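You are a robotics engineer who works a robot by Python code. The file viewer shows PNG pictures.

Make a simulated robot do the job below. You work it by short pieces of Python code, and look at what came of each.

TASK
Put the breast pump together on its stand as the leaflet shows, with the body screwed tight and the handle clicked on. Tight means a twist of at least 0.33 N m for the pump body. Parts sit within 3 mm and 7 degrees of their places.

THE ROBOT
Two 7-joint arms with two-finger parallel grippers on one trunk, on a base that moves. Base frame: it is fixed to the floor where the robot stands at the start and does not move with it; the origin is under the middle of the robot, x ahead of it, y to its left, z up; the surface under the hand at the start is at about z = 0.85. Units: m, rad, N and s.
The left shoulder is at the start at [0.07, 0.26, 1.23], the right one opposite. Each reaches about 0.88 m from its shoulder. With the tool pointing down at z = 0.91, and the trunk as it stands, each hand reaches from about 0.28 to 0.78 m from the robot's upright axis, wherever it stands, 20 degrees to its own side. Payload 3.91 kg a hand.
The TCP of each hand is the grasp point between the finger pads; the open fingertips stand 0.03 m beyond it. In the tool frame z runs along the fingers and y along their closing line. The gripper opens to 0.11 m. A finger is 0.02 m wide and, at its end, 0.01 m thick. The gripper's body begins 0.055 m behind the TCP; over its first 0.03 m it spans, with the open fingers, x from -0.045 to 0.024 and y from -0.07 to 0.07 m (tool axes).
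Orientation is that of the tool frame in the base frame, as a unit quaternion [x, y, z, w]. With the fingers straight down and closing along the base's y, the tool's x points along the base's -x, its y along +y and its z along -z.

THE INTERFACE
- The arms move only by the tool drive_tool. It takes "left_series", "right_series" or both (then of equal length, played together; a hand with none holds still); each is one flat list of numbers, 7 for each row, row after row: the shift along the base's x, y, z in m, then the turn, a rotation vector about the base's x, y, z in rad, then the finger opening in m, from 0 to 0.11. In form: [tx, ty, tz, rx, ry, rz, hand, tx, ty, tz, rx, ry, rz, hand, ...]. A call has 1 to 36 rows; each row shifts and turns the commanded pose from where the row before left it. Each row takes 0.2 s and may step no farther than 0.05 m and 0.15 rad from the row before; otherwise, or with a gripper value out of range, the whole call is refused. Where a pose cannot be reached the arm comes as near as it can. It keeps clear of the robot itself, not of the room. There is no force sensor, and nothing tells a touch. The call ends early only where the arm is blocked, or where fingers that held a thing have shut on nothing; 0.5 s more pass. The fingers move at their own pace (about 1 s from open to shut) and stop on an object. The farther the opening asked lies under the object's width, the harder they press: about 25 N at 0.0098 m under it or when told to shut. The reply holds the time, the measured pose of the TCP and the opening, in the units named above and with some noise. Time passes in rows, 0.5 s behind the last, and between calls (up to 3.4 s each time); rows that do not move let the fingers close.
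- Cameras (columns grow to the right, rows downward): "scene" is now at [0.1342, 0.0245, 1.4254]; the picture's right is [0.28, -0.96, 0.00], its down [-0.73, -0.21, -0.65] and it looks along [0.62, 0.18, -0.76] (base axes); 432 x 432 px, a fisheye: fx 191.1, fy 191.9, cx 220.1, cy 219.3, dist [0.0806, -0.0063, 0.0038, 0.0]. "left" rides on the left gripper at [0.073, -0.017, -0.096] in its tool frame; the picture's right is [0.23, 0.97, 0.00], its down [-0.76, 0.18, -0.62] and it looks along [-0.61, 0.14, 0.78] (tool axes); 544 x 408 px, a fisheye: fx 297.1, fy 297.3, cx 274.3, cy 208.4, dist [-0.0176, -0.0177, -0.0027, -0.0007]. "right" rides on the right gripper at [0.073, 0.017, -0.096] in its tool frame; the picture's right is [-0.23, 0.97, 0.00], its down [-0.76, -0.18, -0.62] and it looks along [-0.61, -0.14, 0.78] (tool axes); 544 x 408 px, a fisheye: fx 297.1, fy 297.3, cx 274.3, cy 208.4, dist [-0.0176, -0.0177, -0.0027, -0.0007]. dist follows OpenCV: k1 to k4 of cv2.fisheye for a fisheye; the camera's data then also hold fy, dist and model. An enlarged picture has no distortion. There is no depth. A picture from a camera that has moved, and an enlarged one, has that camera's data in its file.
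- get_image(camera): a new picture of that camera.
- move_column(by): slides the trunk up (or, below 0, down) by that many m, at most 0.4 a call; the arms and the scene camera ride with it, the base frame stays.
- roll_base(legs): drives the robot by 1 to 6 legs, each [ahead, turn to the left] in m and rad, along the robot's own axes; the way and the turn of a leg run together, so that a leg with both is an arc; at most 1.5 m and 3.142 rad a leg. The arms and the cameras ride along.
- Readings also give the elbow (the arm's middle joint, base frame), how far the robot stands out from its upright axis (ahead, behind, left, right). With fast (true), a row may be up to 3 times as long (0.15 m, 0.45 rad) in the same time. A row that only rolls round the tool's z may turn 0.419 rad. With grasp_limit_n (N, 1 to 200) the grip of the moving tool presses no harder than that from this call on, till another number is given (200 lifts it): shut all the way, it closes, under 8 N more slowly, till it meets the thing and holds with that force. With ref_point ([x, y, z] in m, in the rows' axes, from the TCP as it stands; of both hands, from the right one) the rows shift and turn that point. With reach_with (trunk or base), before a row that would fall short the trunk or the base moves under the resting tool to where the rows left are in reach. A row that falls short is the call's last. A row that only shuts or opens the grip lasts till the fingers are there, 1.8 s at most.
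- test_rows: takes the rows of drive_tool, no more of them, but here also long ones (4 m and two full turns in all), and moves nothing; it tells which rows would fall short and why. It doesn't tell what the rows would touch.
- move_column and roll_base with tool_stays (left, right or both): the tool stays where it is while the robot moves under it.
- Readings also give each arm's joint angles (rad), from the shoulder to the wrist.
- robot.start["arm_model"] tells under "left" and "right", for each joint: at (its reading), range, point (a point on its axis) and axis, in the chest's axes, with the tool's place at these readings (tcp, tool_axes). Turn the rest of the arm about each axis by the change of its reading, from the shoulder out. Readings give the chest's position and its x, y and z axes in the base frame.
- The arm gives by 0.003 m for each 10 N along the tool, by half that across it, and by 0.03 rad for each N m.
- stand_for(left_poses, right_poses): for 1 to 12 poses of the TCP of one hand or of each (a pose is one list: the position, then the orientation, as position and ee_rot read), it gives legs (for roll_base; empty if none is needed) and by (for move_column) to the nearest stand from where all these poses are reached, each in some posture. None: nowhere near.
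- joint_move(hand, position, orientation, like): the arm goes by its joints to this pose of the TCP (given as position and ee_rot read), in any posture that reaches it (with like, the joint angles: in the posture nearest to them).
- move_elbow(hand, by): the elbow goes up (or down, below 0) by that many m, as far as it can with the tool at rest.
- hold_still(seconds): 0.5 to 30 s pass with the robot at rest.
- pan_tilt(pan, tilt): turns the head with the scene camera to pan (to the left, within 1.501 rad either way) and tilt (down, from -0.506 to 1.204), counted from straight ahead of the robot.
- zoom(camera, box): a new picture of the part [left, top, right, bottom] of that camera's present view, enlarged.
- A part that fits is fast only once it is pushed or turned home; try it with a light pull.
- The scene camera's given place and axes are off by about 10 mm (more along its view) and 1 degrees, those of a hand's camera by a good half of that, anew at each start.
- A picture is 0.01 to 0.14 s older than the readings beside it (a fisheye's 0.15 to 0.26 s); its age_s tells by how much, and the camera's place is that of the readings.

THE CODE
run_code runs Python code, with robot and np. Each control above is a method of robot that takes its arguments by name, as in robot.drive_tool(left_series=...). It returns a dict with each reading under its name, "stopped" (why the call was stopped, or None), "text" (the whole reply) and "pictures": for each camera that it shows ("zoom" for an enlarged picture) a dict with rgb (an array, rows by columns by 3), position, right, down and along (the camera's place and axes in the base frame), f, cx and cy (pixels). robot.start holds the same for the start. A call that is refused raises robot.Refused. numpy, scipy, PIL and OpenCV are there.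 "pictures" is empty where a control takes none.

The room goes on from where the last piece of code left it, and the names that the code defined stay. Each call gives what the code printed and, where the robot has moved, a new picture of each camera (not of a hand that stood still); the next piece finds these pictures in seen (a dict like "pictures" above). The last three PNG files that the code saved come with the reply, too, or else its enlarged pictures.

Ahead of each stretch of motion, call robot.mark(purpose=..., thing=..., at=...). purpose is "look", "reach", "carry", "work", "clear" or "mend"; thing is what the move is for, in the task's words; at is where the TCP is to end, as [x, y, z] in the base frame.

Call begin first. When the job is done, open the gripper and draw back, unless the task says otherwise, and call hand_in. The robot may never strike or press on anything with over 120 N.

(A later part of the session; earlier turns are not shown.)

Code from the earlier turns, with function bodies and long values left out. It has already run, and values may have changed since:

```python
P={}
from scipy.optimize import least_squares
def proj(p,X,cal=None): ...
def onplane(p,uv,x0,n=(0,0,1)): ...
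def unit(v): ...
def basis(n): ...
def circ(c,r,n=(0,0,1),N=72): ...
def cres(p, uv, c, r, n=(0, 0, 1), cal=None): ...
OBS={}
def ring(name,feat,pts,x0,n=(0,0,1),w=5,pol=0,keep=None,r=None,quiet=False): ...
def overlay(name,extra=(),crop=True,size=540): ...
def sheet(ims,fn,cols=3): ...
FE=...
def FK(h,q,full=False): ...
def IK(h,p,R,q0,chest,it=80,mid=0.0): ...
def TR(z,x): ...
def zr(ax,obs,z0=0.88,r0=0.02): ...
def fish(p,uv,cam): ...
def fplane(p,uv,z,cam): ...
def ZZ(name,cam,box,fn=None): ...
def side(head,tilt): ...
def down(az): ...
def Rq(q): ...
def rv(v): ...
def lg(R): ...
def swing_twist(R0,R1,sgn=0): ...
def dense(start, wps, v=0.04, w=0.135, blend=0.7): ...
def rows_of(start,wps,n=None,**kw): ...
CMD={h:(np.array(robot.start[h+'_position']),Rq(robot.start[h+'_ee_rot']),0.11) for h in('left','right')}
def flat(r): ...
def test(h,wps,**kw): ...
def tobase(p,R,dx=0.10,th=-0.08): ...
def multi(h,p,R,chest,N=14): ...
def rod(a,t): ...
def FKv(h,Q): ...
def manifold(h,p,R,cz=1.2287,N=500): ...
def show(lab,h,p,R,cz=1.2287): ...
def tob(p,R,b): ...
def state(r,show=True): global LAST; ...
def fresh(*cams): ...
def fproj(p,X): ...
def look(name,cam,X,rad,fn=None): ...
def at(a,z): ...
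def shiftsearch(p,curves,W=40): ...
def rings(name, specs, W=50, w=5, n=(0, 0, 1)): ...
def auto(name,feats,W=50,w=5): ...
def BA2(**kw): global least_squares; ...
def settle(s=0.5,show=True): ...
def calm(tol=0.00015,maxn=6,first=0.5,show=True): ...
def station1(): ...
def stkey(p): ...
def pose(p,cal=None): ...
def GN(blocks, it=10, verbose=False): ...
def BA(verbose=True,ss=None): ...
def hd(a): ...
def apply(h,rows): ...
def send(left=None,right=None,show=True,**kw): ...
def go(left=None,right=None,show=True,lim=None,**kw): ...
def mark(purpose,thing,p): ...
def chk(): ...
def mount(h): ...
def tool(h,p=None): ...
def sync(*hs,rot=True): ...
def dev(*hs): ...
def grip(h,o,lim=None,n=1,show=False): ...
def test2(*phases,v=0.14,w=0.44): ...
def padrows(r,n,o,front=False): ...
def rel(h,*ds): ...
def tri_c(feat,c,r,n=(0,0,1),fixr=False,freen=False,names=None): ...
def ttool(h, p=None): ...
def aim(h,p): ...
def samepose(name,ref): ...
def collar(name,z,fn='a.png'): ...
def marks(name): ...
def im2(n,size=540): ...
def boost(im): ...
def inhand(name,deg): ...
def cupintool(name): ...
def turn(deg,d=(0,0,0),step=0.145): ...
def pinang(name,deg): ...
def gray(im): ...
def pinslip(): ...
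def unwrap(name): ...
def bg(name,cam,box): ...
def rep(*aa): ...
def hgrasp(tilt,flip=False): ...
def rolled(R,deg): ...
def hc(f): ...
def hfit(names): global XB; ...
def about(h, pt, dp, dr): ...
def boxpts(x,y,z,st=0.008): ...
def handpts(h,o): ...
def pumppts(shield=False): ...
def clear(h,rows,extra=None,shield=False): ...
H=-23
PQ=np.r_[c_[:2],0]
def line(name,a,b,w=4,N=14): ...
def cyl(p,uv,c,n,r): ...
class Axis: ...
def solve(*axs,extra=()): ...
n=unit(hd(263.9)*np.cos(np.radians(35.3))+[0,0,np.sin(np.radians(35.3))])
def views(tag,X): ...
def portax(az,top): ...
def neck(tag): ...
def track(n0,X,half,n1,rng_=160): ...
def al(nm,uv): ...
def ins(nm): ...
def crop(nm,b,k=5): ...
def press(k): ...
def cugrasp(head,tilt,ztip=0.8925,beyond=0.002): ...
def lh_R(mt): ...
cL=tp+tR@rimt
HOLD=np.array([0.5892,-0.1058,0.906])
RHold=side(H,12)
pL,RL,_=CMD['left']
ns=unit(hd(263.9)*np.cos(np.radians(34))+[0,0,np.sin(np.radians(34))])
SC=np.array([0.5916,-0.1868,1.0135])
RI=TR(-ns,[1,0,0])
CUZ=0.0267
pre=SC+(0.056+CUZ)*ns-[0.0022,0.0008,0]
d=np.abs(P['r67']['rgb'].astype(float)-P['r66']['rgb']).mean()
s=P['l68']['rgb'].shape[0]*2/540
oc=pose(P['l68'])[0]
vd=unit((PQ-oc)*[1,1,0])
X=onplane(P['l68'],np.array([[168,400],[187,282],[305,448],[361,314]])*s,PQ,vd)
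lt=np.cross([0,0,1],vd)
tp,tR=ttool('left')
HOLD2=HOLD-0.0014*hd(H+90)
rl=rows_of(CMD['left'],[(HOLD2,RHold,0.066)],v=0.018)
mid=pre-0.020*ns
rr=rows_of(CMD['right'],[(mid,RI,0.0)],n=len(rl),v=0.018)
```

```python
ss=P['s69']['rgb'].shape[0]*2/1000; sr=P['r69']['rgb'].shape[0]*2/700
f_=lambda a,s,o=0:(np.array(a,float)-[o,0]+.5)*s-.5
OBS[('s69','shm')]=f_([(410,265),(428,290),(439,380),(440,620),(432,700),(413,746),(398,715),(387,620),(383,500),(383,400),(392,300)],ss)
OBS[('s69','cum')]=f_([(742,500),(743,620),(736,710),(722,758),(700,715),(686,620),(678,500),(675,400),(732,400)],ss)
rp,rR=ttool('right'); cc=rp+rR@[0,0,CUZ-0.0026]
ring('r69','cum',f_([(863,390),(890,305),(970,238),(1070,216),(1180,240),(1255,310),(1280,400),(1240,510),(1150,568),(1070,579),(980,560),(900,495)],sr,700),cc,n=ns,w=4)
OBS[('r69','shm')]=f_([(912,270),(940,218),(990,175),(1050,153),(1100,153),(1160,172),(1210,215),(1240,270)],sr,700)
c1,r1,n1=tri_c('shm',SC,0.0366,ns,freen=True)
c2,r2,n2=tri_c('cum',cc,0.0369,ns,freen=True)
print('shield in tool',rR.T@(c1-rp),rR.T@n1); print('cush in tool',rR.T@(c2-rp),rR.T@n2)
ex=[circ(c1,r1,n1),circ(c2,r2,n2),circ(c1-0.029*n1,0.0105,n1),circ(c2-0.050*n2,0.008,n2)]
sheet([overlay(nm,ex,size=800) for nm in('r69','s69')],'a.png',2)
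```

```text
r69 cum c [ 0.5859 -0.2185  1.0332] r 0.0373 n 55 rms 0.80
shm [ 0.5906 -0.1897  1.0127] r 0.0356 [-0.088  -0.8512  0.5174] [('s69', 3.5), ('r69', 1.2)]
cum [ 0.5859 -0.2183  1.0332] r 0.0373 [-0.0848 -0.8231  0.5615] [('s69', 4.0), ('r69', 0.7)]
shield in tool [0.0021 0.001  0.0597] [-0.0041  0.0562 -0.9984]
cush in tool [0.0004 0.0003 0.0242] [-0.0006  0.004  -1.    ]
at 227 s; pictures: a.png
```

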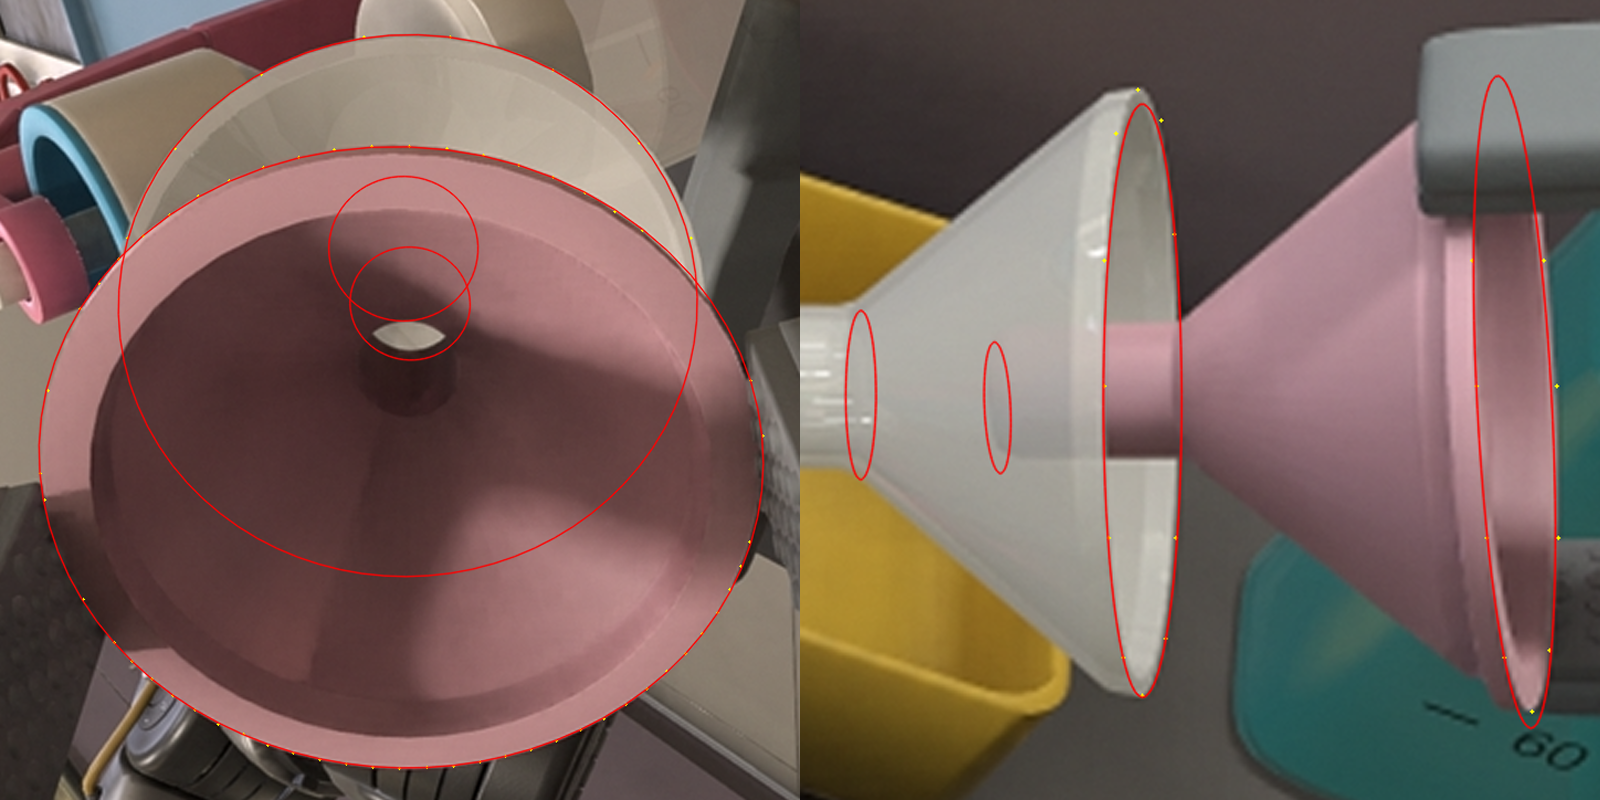

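```python
def joint(tag,c1,c2,extra=None):
    def un(x): return x[0:3],unit(ns+rR[:,0]*x[3]+rR[:,1]*x[4]),x[5],x[6:9],unit(ns+rR[:,0]*x[9]+rR[:,1]*x[10]),x[11],x[12:15]
    def res(x):
        a,na,ra,b,nb,rb,d=un(x)
        out=[cres(P['r'+tag],OBS[('r'+tag,'shm')],a,ra,na),cres(P['s'+tag],OBS[('s'+tag,'shm')],a+d,ra,na),0.5*cres(P['r'+tag],OBS[('r'+tag,'cum')],b,rb,nb),cres(P['s'+tag],OBS[('s'+tag,'cum')],b+d,rb,nb),d/0.002,[(ra-0.0366)/0.0003,(rb-0.037)/0.0002]]
        if extra: out.append(extra(a+d,na,b+d,nb))
        return np.concatenate(out)
    f=least_squares(res,np.r_[c1,0,0,0.0366,c2,0,0,0.037,0,0,0],x_scale=1e-3); print('rms',np.sqrt((f.fun**2).mean())); return un(f.x)
ex_=lambda a,na,b,nb:[proj(P['s69'],a-0.03*na)[0][1]-500.5*ss,proj(P['s69'],b-0.05*nb)[0][1]-505*ss]
c1,n1,r1,c2,n2,r2,dS=joint('69',c1,c2,ex_)
print(r1,r2,dS)
print('shield in tool',rR.T@(c1-rp),rR.T@n1,'neck',rR.T@(c1-0.03*n1-rp),'el',np.degrees(np.arcsin(n1[2]))); print('cush in tool',rR.T@(c2-rp),rR.T@n2,'tip',rR.T@(c2-0.05*n2-rp))
ex=[circ(c1,r1,n1),circ(c2,r2,n2),circ(c1-0.03*n1,0.0105,n1),circ(c2-0.050*n2,0.008,n2)]
sheet([overlay('r69',ex,size=800),overlay('s69',[e+dS for e in ex],size=800)],'a.png',2)
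```

```text
rms 0.8643455760425726
0.036209484401098245 0.037282129308942744 [0.0007 0.0008 0.0014]
shield in tool [0.0013 0.0009 0.0596] [ 0.0005  0.0543 -0.9985] neck [ 0.0013 -0.0007  0.0896] el 31.281732754532214
cush in tool [0.0004 0.0003 0.0241] [-0.0062  0.003  -1.    ] tip [0.0007 0.0001 0.0741]
at 227 s; pictures: a.png
```

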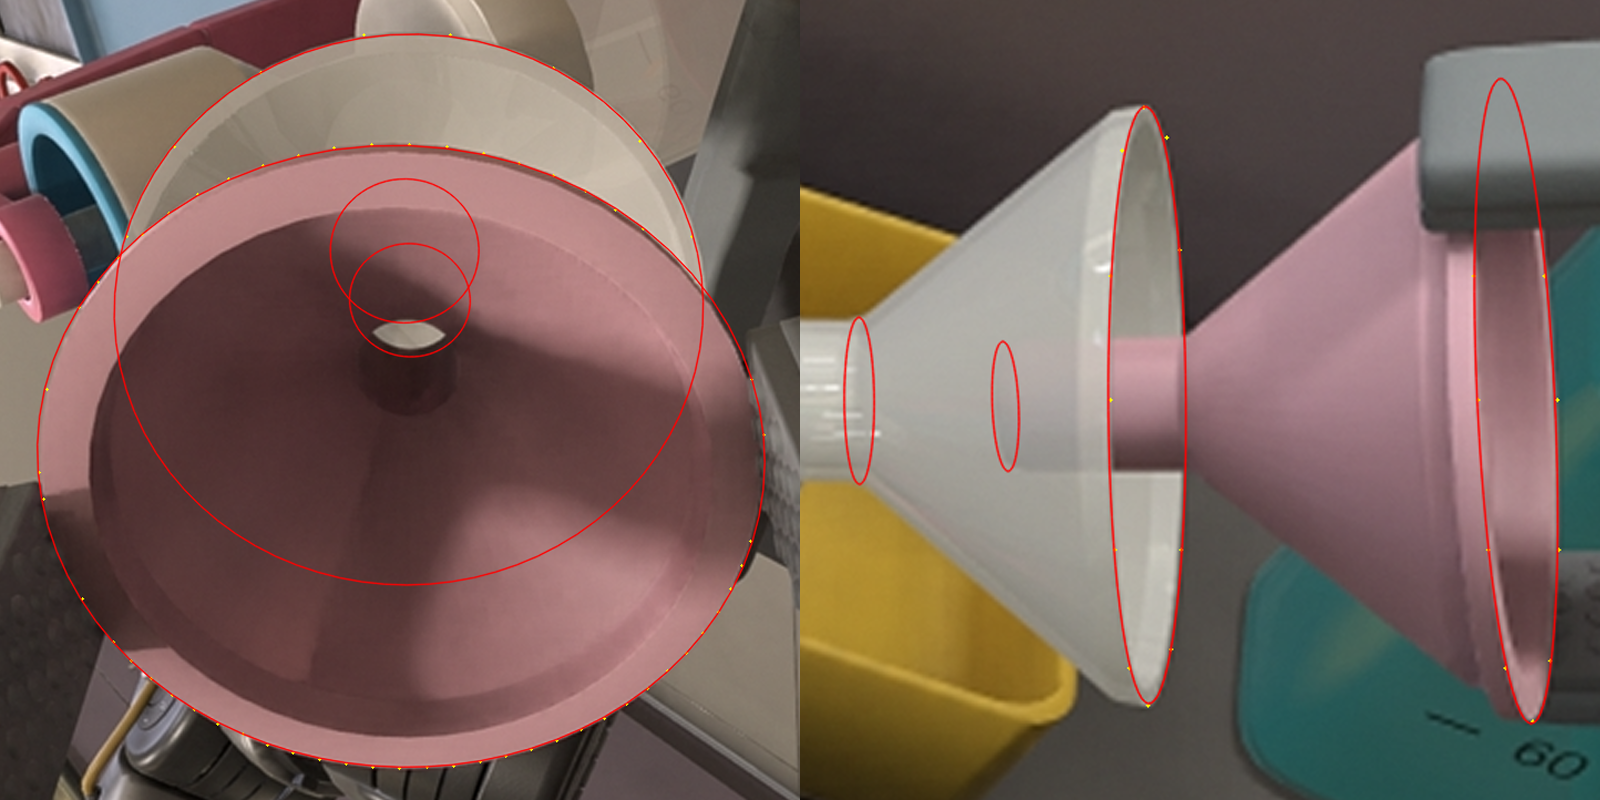

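```python
pR,RR,_=CMD['right']; pcu0=pR+rR@np.array([0.0007,-0.0007,0.0329])  # rim on rim
zt=rR[:,2].copy()
mark('carry','cushion',pcu0)
go(right=[(pcu0-0.022*zt,None,None),(pcu0-0.003*zt,None,None)],v=0.006)
settle(show=False)
def cv(tag):
    look('r'+tag,'right',SC,0.06); look('s'+tag,'scene',SC-0.012*ns,0.055); look('l'+tag,'left',SC,0.05)
    sheet([im2('l'+tag,700),im2('r'+tag,700)],'a.png',2); sheet([im2('s'+tag,1000)],'b.png',1)
cv('70')
```

```text
stopped: None t 228.4 chest [-0.0002, -0.0076, 1.2282]
left [ 0.5881 -0.1056  0.9049] err mm [-0.6  1.5 -1.1] rot err [-0.0078  0.0046  0.0059] open 0.0503 q [ 0.67 -0.07 -1.43  1.4   0.64 -0.68 -2.62] el [0.28 0.23 0.94]
right [ 0.5882 -0.2153  1.0323] err mm [ 1.1 -0.9  0. ] rot err [-0.0046 -0.0014  0.0028] open 0.0728 q [ 1.67  1.08 -1.88  1.73 -0.5   0.56 -0.48] el [ 0.35 -0.55  1.24]
at 229 s; pictures: scene, right, a.png, b.png
```

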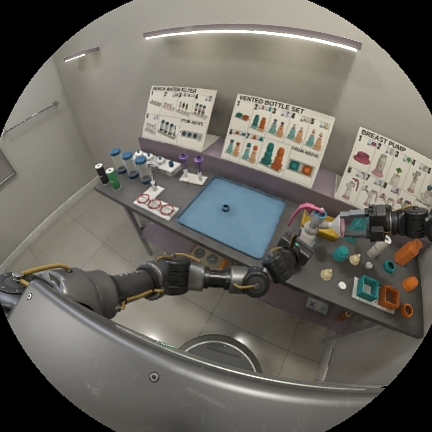

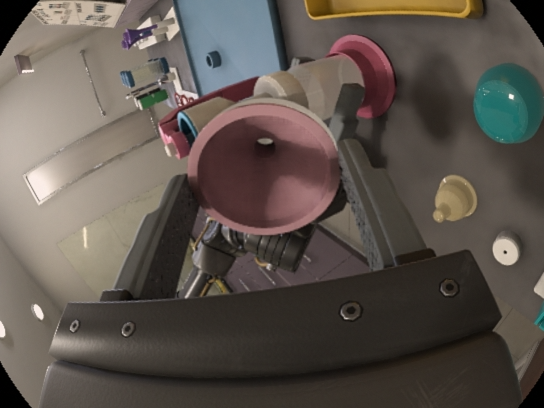

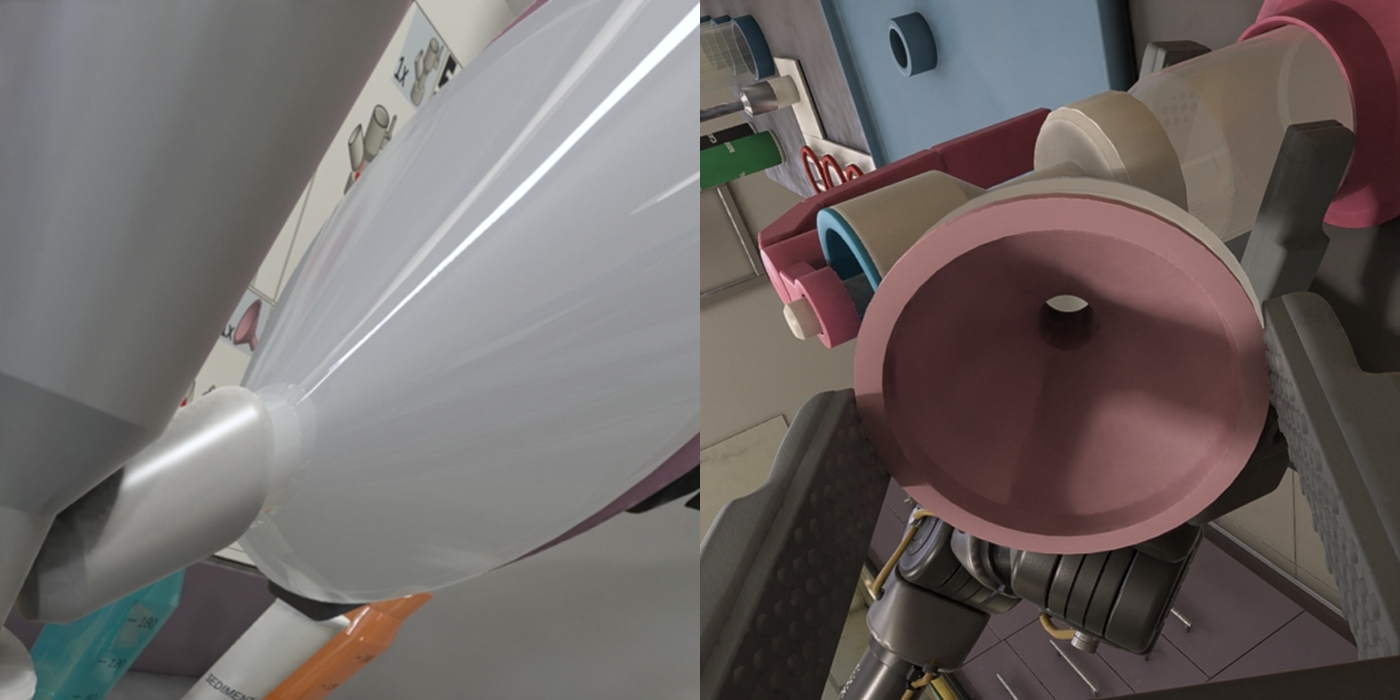

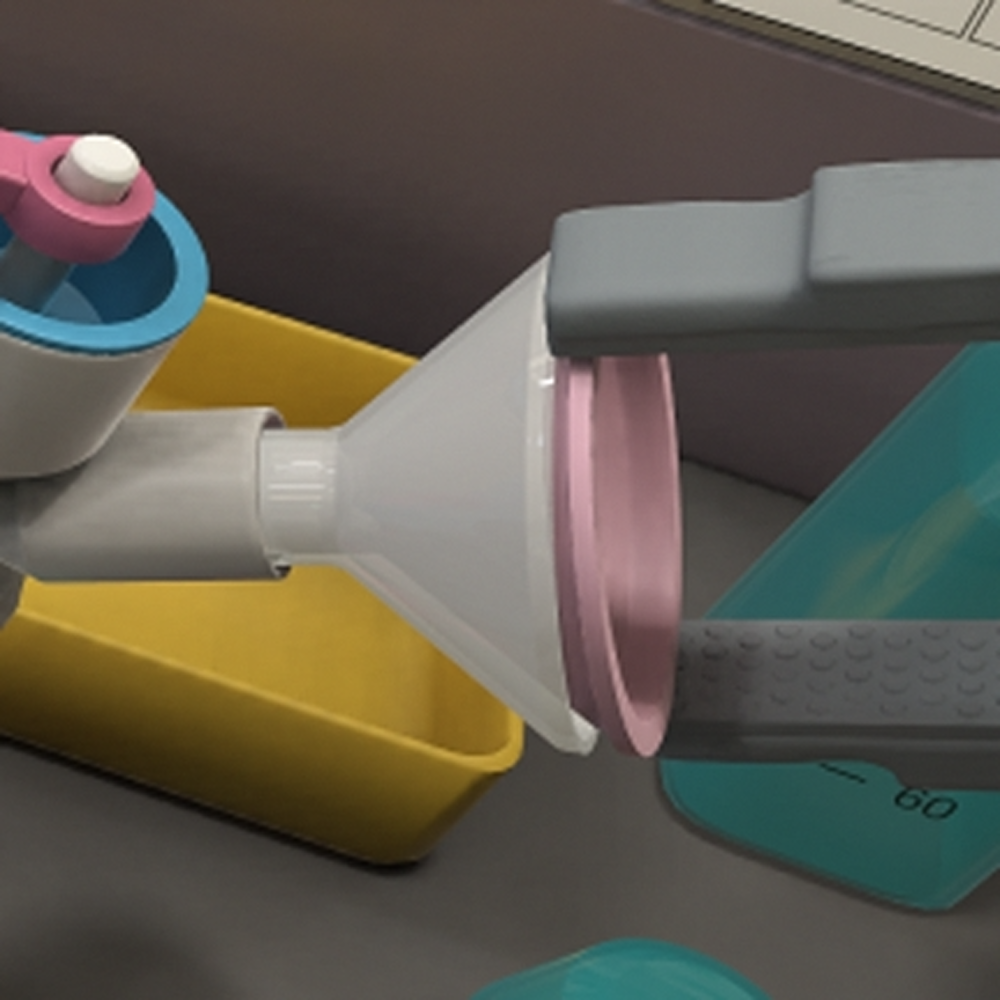

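```python
mark('work','cushion',pcu0+0.003*zt)
go(right=[(pcu0+0.003*zt,None,None)],v=0.002)
settle(show=False)
cv('71')
```

```text
stopped: None t 230.2 chest [-0.0006, -0.0079, 1.2284]
left [ 0.5881 -0.1057  0.905 ] err mm [-0.6  1.4 -1. ] rot err [-0.0096  0.0036  0.0044] open 0.0503 q [ 0.67 -0.07 -1.43  1.4   0.64 -0.68 -2.62] el [0.28 0.23 0.94]
right [ 0.5889 -0.2107  1.0302] err mm [ 1.3 -1.2  1.3] rot err [-0.0019 -0.0016  0.0028] open 0.0728 q [ 1.66  1.07 -1.87  1.73 -0.49  0.56 -0.48] el [ 0.35 -0.55  1.24]
at 231 s; pictures: scene, right, a.png, b.png
```

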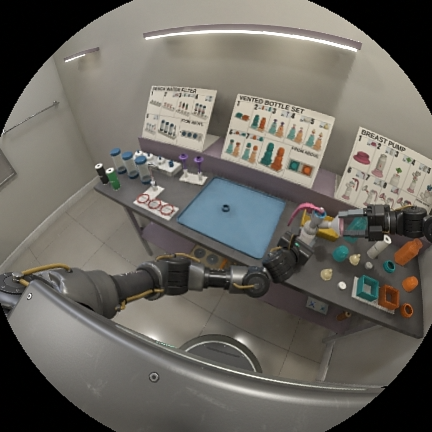

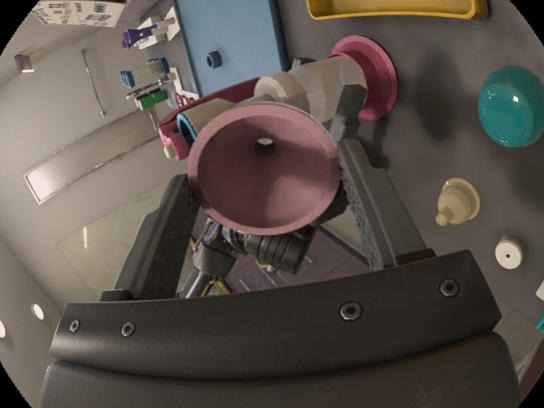

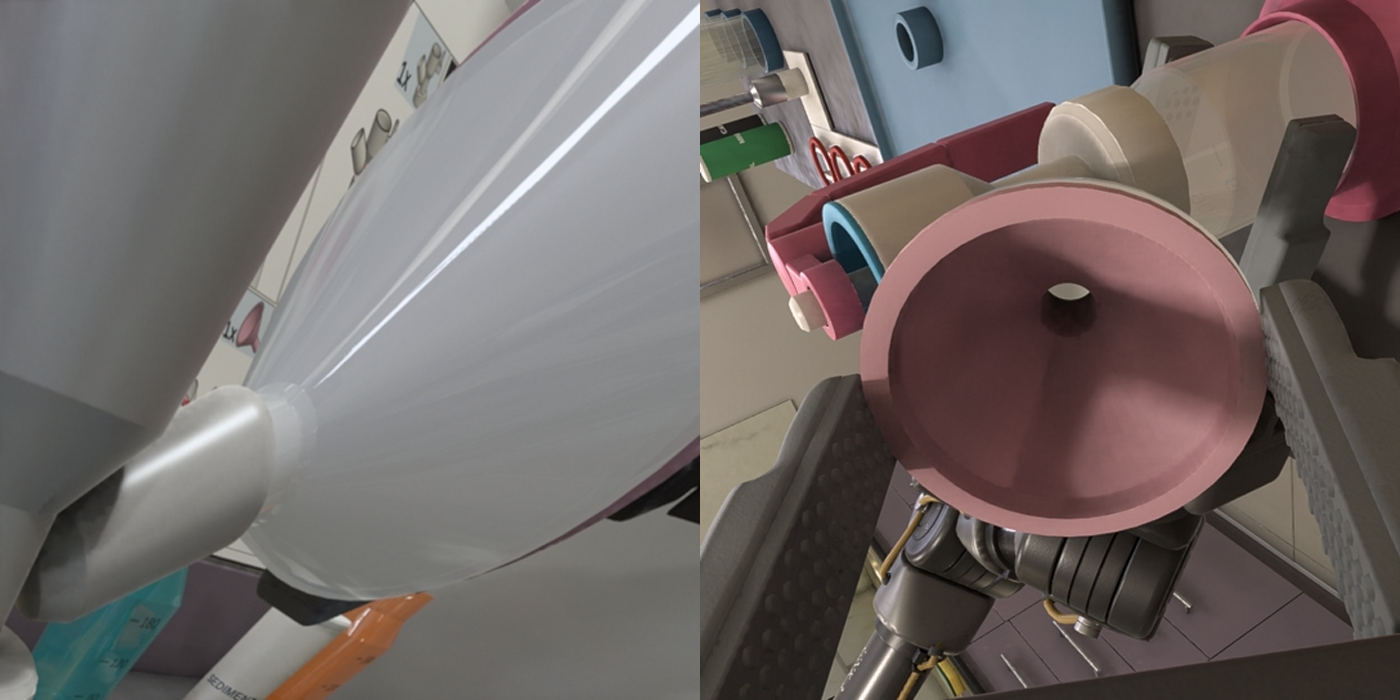

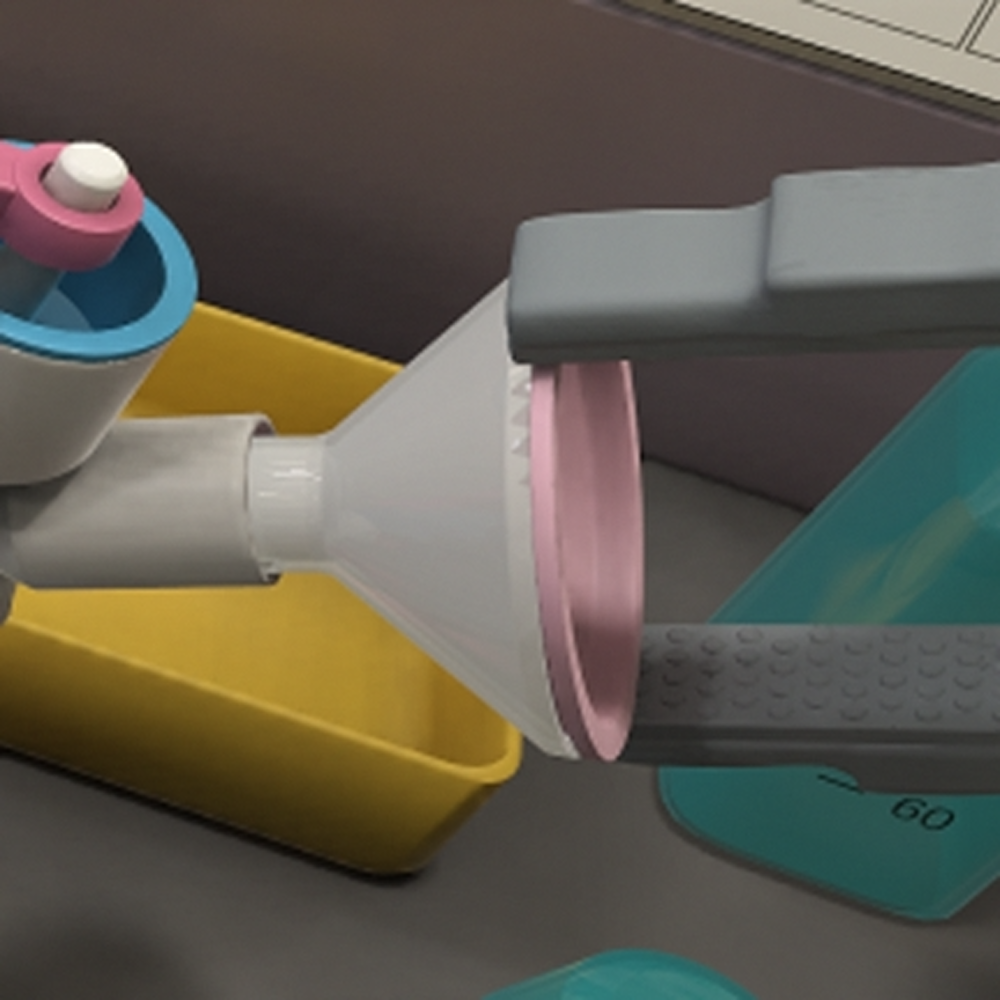

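```python
mark('work','cushion',pcu0+0.009*zt)
go(right=[(pcu0+0.009*zt,None,None)],v=0.002)
settle(show=False)
cv('72')
```

```text
stopped: None t 232.1 chest [-0.0014, -0.0086, 1.228]
left [ 0.5877 -0.103   0.904 ] err mm [-1.   4.1 -2. ] rot err [-0.0121  0.0038  0.008 ] open 0.0508 q [ 0.67 -0.07 -1.43  1.4   0.65 -0.68 -2.61] el [0.28 0.23 0.94]
right [ 0.5893 -0.2076  1.0295] err mm [ 1.2 -3.1  4. ] rot err [ 0.0006 -0.0087 -0.0009] open 0.0728 q [ 1.66  1.06 -1.87  1.73 -0.48  0.55 -0.48] el [ 0.35 -0.55  1.24]
at 233 s; pictures: scene, a.png, b.png
```

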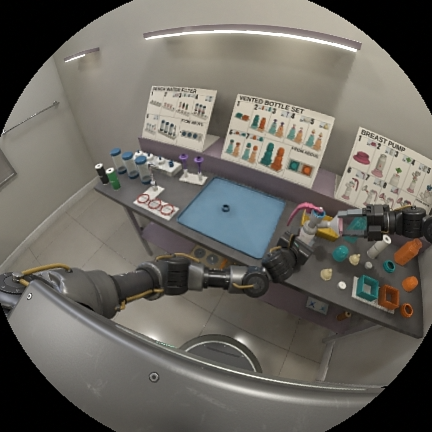

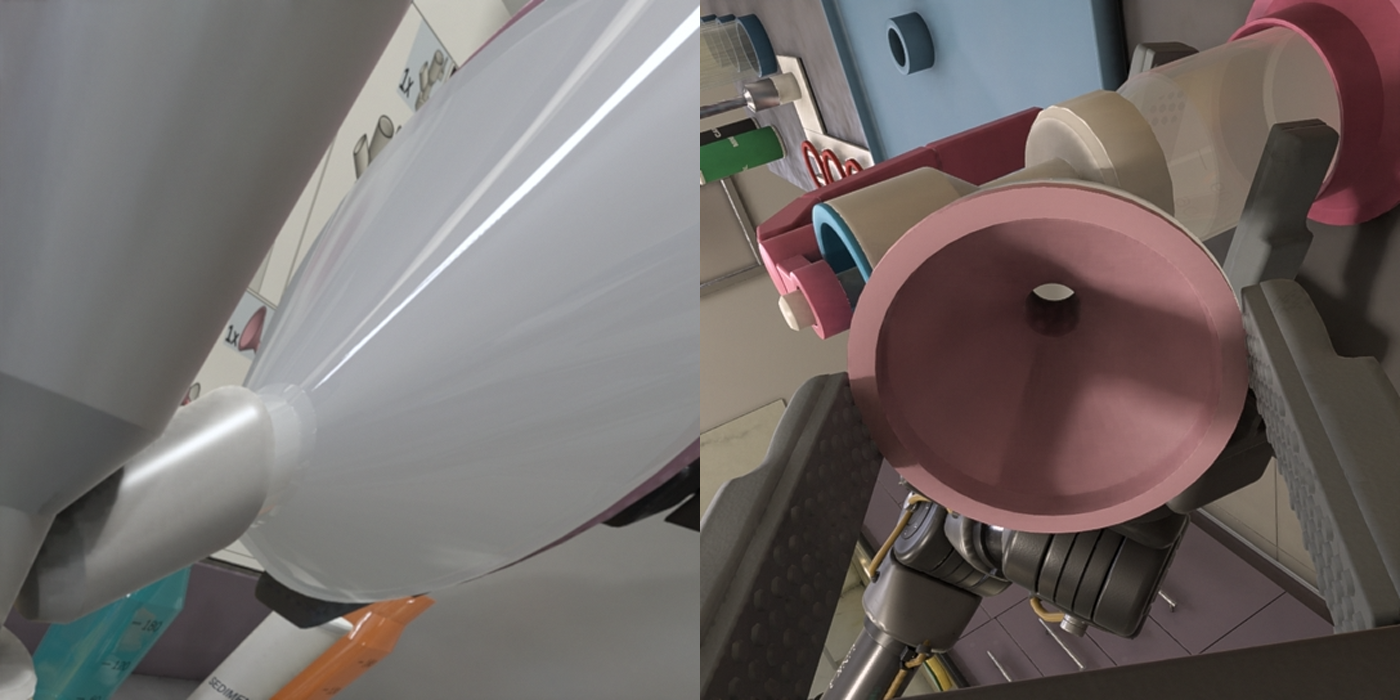

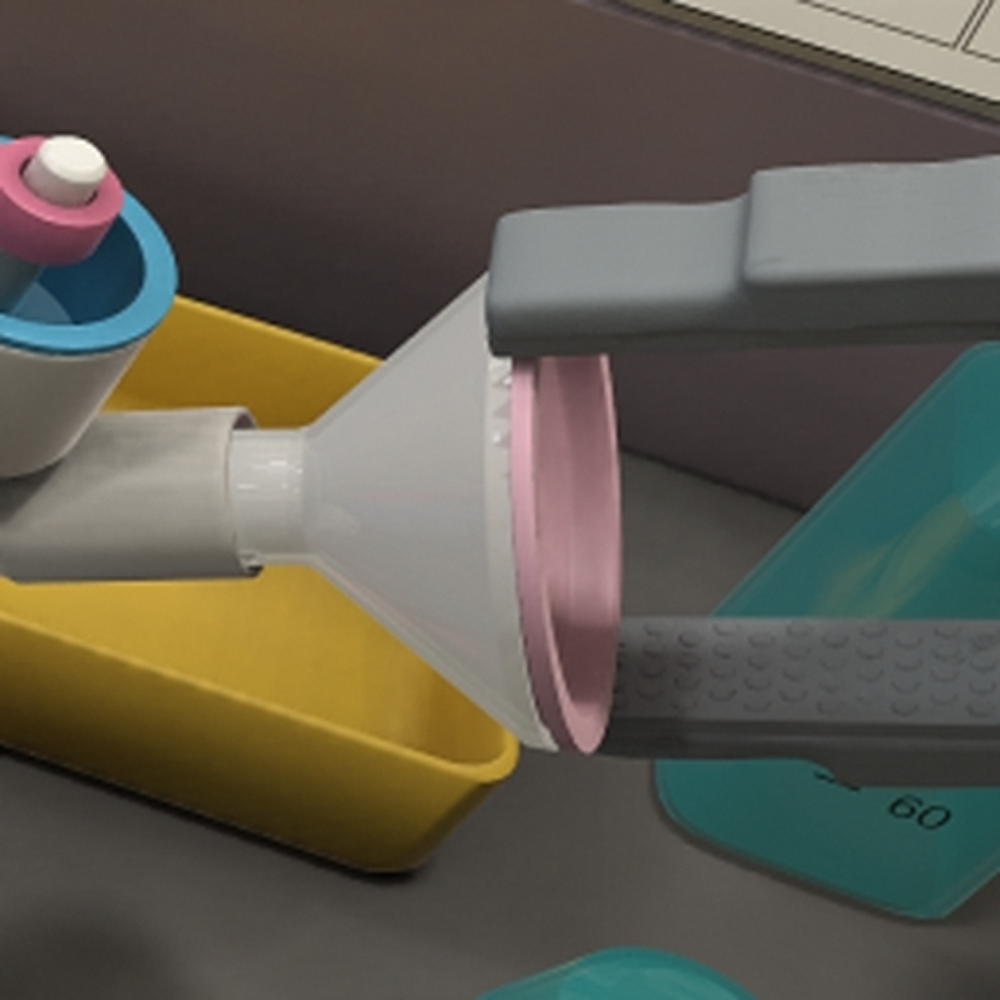

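```python
end=pcu0-0.06*zt
mark('clear','cushion',end)
rows=[np.r_[-0.0037*zt,0,0,0,0.0]]*2+[[0]*6+[0.0],[0]*6+[0.094]]
st=(CMD['right'][0]-0.0074*zt,CMD['right'][1],0.094)
rows+=list(rows_of(st,[(end,None,0.094)],v=0.02))
send(right=rows)
settle(show=False)
cv('73')
```

```text
stopped: None t 235.7 chest [-0.0012, -0.0073, 1.2277]
left [ 0.5893 -0.1058  0.9034] err mm [ 0.6  1.3 -2.6] rot err [-0.0066  0.0043  0.0044] open 0.0507 q [ 0.67 -0.07 -1.43  1.4   0.64 -0.68 -2.62] el [0.28 0.23 0.94]
right [ 0.5841 -0.2623  1.0636] err mm [ 1.8 -1.1 -0.9] rot err [0.0001 0.0038 0.0012] open 0.0934 q [ 1.75  1.16 -1.86  1.7  -0.61  0.68 -0.53] el [ 0.32 -0.57  1.25]
at 236 s; pictures: scene, right, left, a.png, b.png
```

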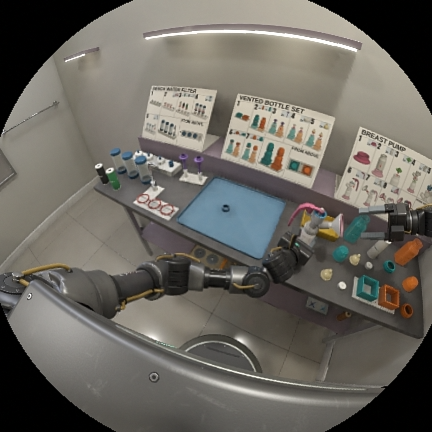

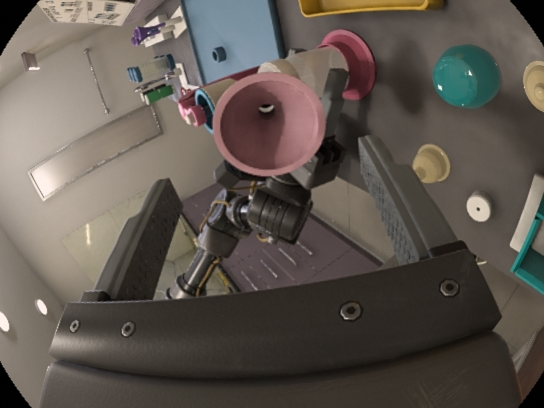

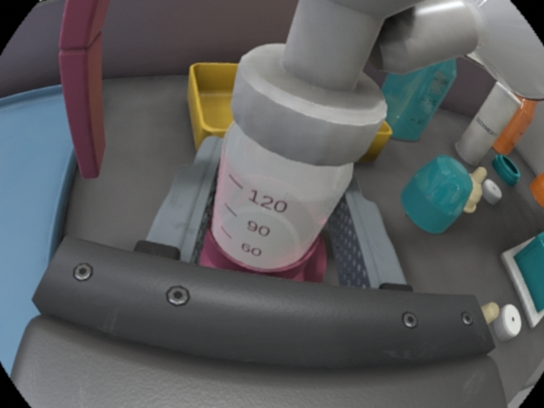

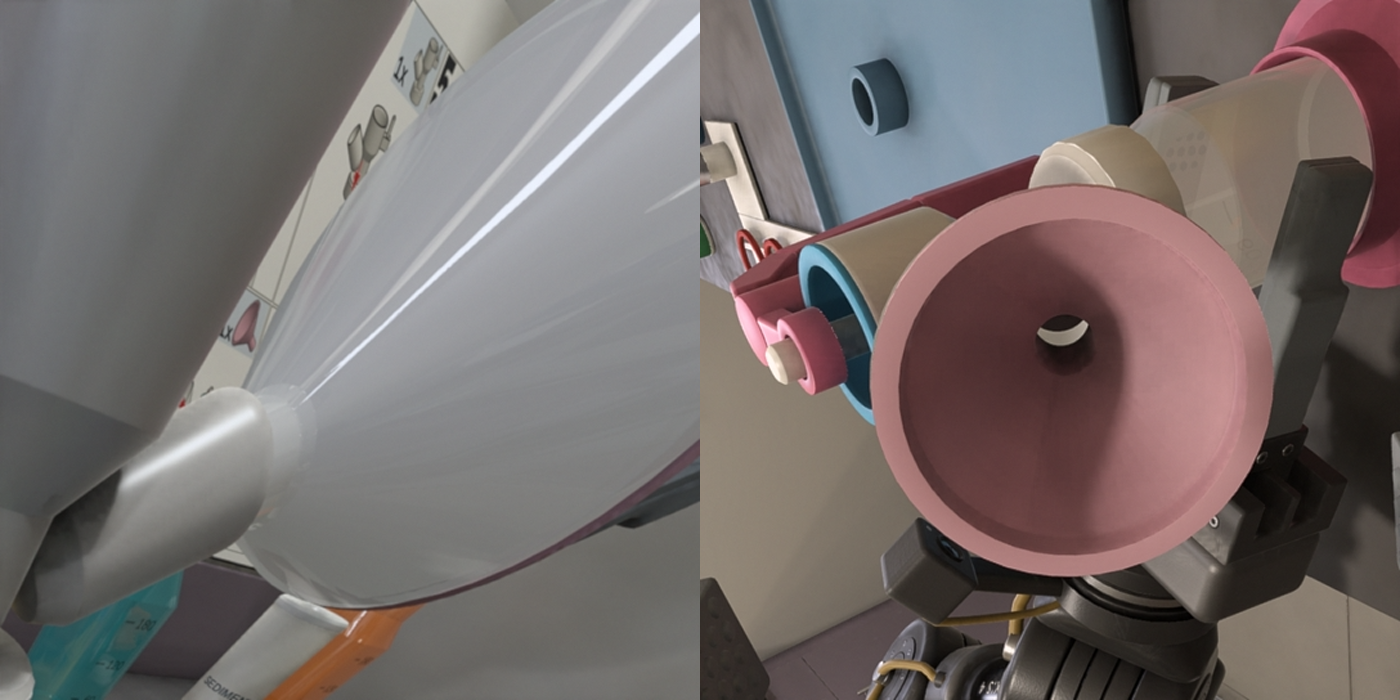

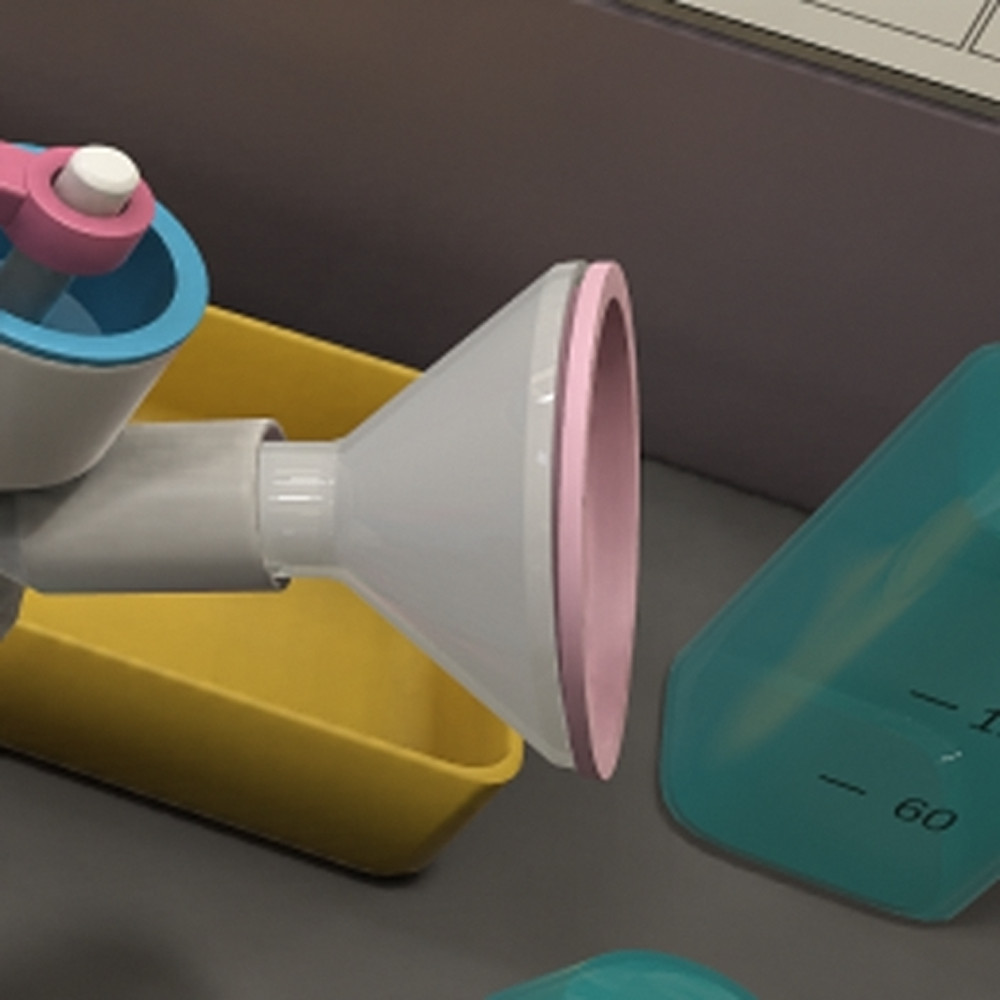

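```python
rp,rR=ttool('right')
c0=c1+0.003*n1
ring('r73','cuE',f_([(871,375),(905,270),(990,200),(1070,187),(1170,215),(1245,285),(1273,385),(1240,490),(1160,558),(1070,575),(980,552),(900,475)],sr,700),c0,n=n1,w=4)
OBS[('s73','cuE')]=f_([(612,261),(630,285),(639,380),(640,480),(635,620),(624,720),(606,779),(590,735),(583,620),(581,500),(587,380),(596,300)],ss)
ce,re_,ne=tri_c('cuE',c0,0.0371,n1,freen=True)
print('cushion el',np.degrees(np.arcsin(ne[2])),'az',np.degrees(np.arctan2(ne[1],ne[0]))%360,'to port axis',np.degrees(np.arccos(ne@n)))
neck('73'); ins('k73')
look('t73','scene',PQ+[0,0.01,1.02],0.06); look('b73','right',PQ+[0,0,0.87],0.06); look('h73','right',PQ+[0,0.0,1.03],0.04)
sheet([overlay('s73',[circ(ce,re_,ne)],size=700),im2('t73',700),im2('b73',700),im2('h73',700)],'a.png',2)
```

```text
r73 cuE c [ 0.5904 -0.1924  1.0141] r 0.0372 n 64 rms 0.80
cuE [ 0.5904 -0.1924  1.014 ] r 0.0372 [-0.0848 -0.8568  0.5087] [('r73', 0.9), ('s73', 2.1)]
cushion el 30.575272651964088 az 264.3466986158678 to port axis 4.739558681418307
k73 0.98 0.99 inserted (old zero) 22.5 port moved [-0.1 -0.9 -0.6]
at 236 s; pictures: a.png
```

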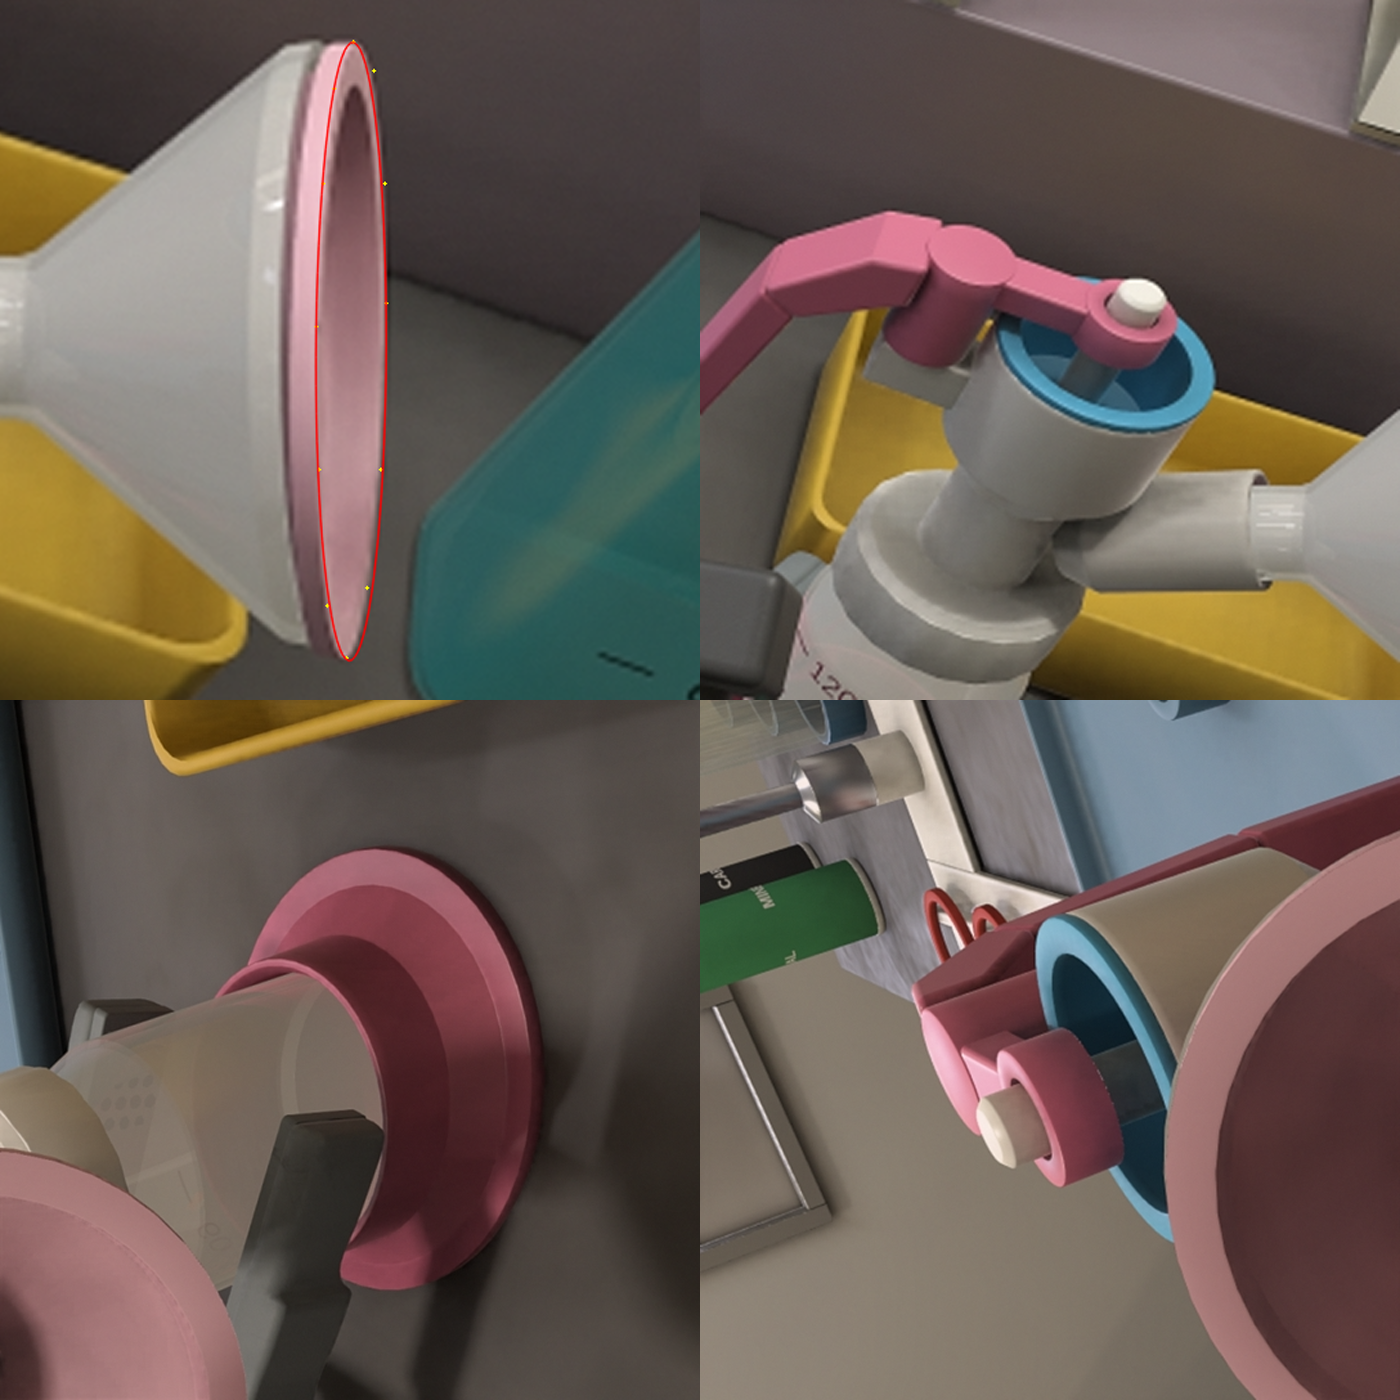

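```python
pL,RL,_=CMD['left']; pR,RR,_=CMD['right']
endL=pL-0.125*hd(H)+[0,0,0.05]
wl=[(pL-0.06*hd(H)+[0,0,0.003],RL,0.070),(endL,RL,0.070)]
rl=rows_of((pL,RL,0.070),wl,v=0.025)
rr=rows_of(CMD['right'],[(pR-0.04*zt+[-0.01,0,0.02],None,0.094)],n=len(rl),v=0.025)
clear('left',rl,shield=True)
t=robot.test_rows(left_series=flat(rl),right_series=flat(rr))['text']; print(t)
if 'every row' in t:
    mark('clear','bottle',endL)
    send(left=[[0]*6+[0.070]],show=False)
    send(left=rl,right=rr)
    settle(1.0,show=False)
    look('sF','scene',PQ+[0,-0.01,0.96],0.125); look('lF','left',PQ+[0,-0.01,0.96],0.125); look('rF','right',PQ+[0,-0.01,0.96],0.125)
    look('lF2','left',SC-0.012*ns,0.055); neck('74'); ins('k74')
    sheet([im2('sF',700),im2('lF',700),im2('rF',700),im2('lF2',700)],'a.png',2)
```

```text
left [6, 6, 14, 27, 43, 60, 73, 77]
every row is in reach
stopped: None t 239.1 chest [-0.0015, -0.0079, 1.2302]
left [ 0.4757 -0.058   0.9543] err mm [ 2.1  0.2 -1.7] rot err [-0.0072  0.0031  0.0013] open 0.0697 q [ 0.85  0.   -1.93  1.9   1.46 -0.99 -3.01] el [0.32 0.27 0.97]
right [ 0.5703 -0.2936  1.1061] err mm [ 1.4  0.4 -1. ] rot err [0.     0.0029 0.003 ] open 0.0934 q [ 1.86  1.23 -1.84  1.71 -0.74  0.75 -0.56] el [ 0.3  -0.58  1.27]
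k74 0.98 0.99 inserted (old zero) 22.9 port moved [-0.2 -1.5 -0.4]
at 240 s; pictures: scene, right, left, a.png
```

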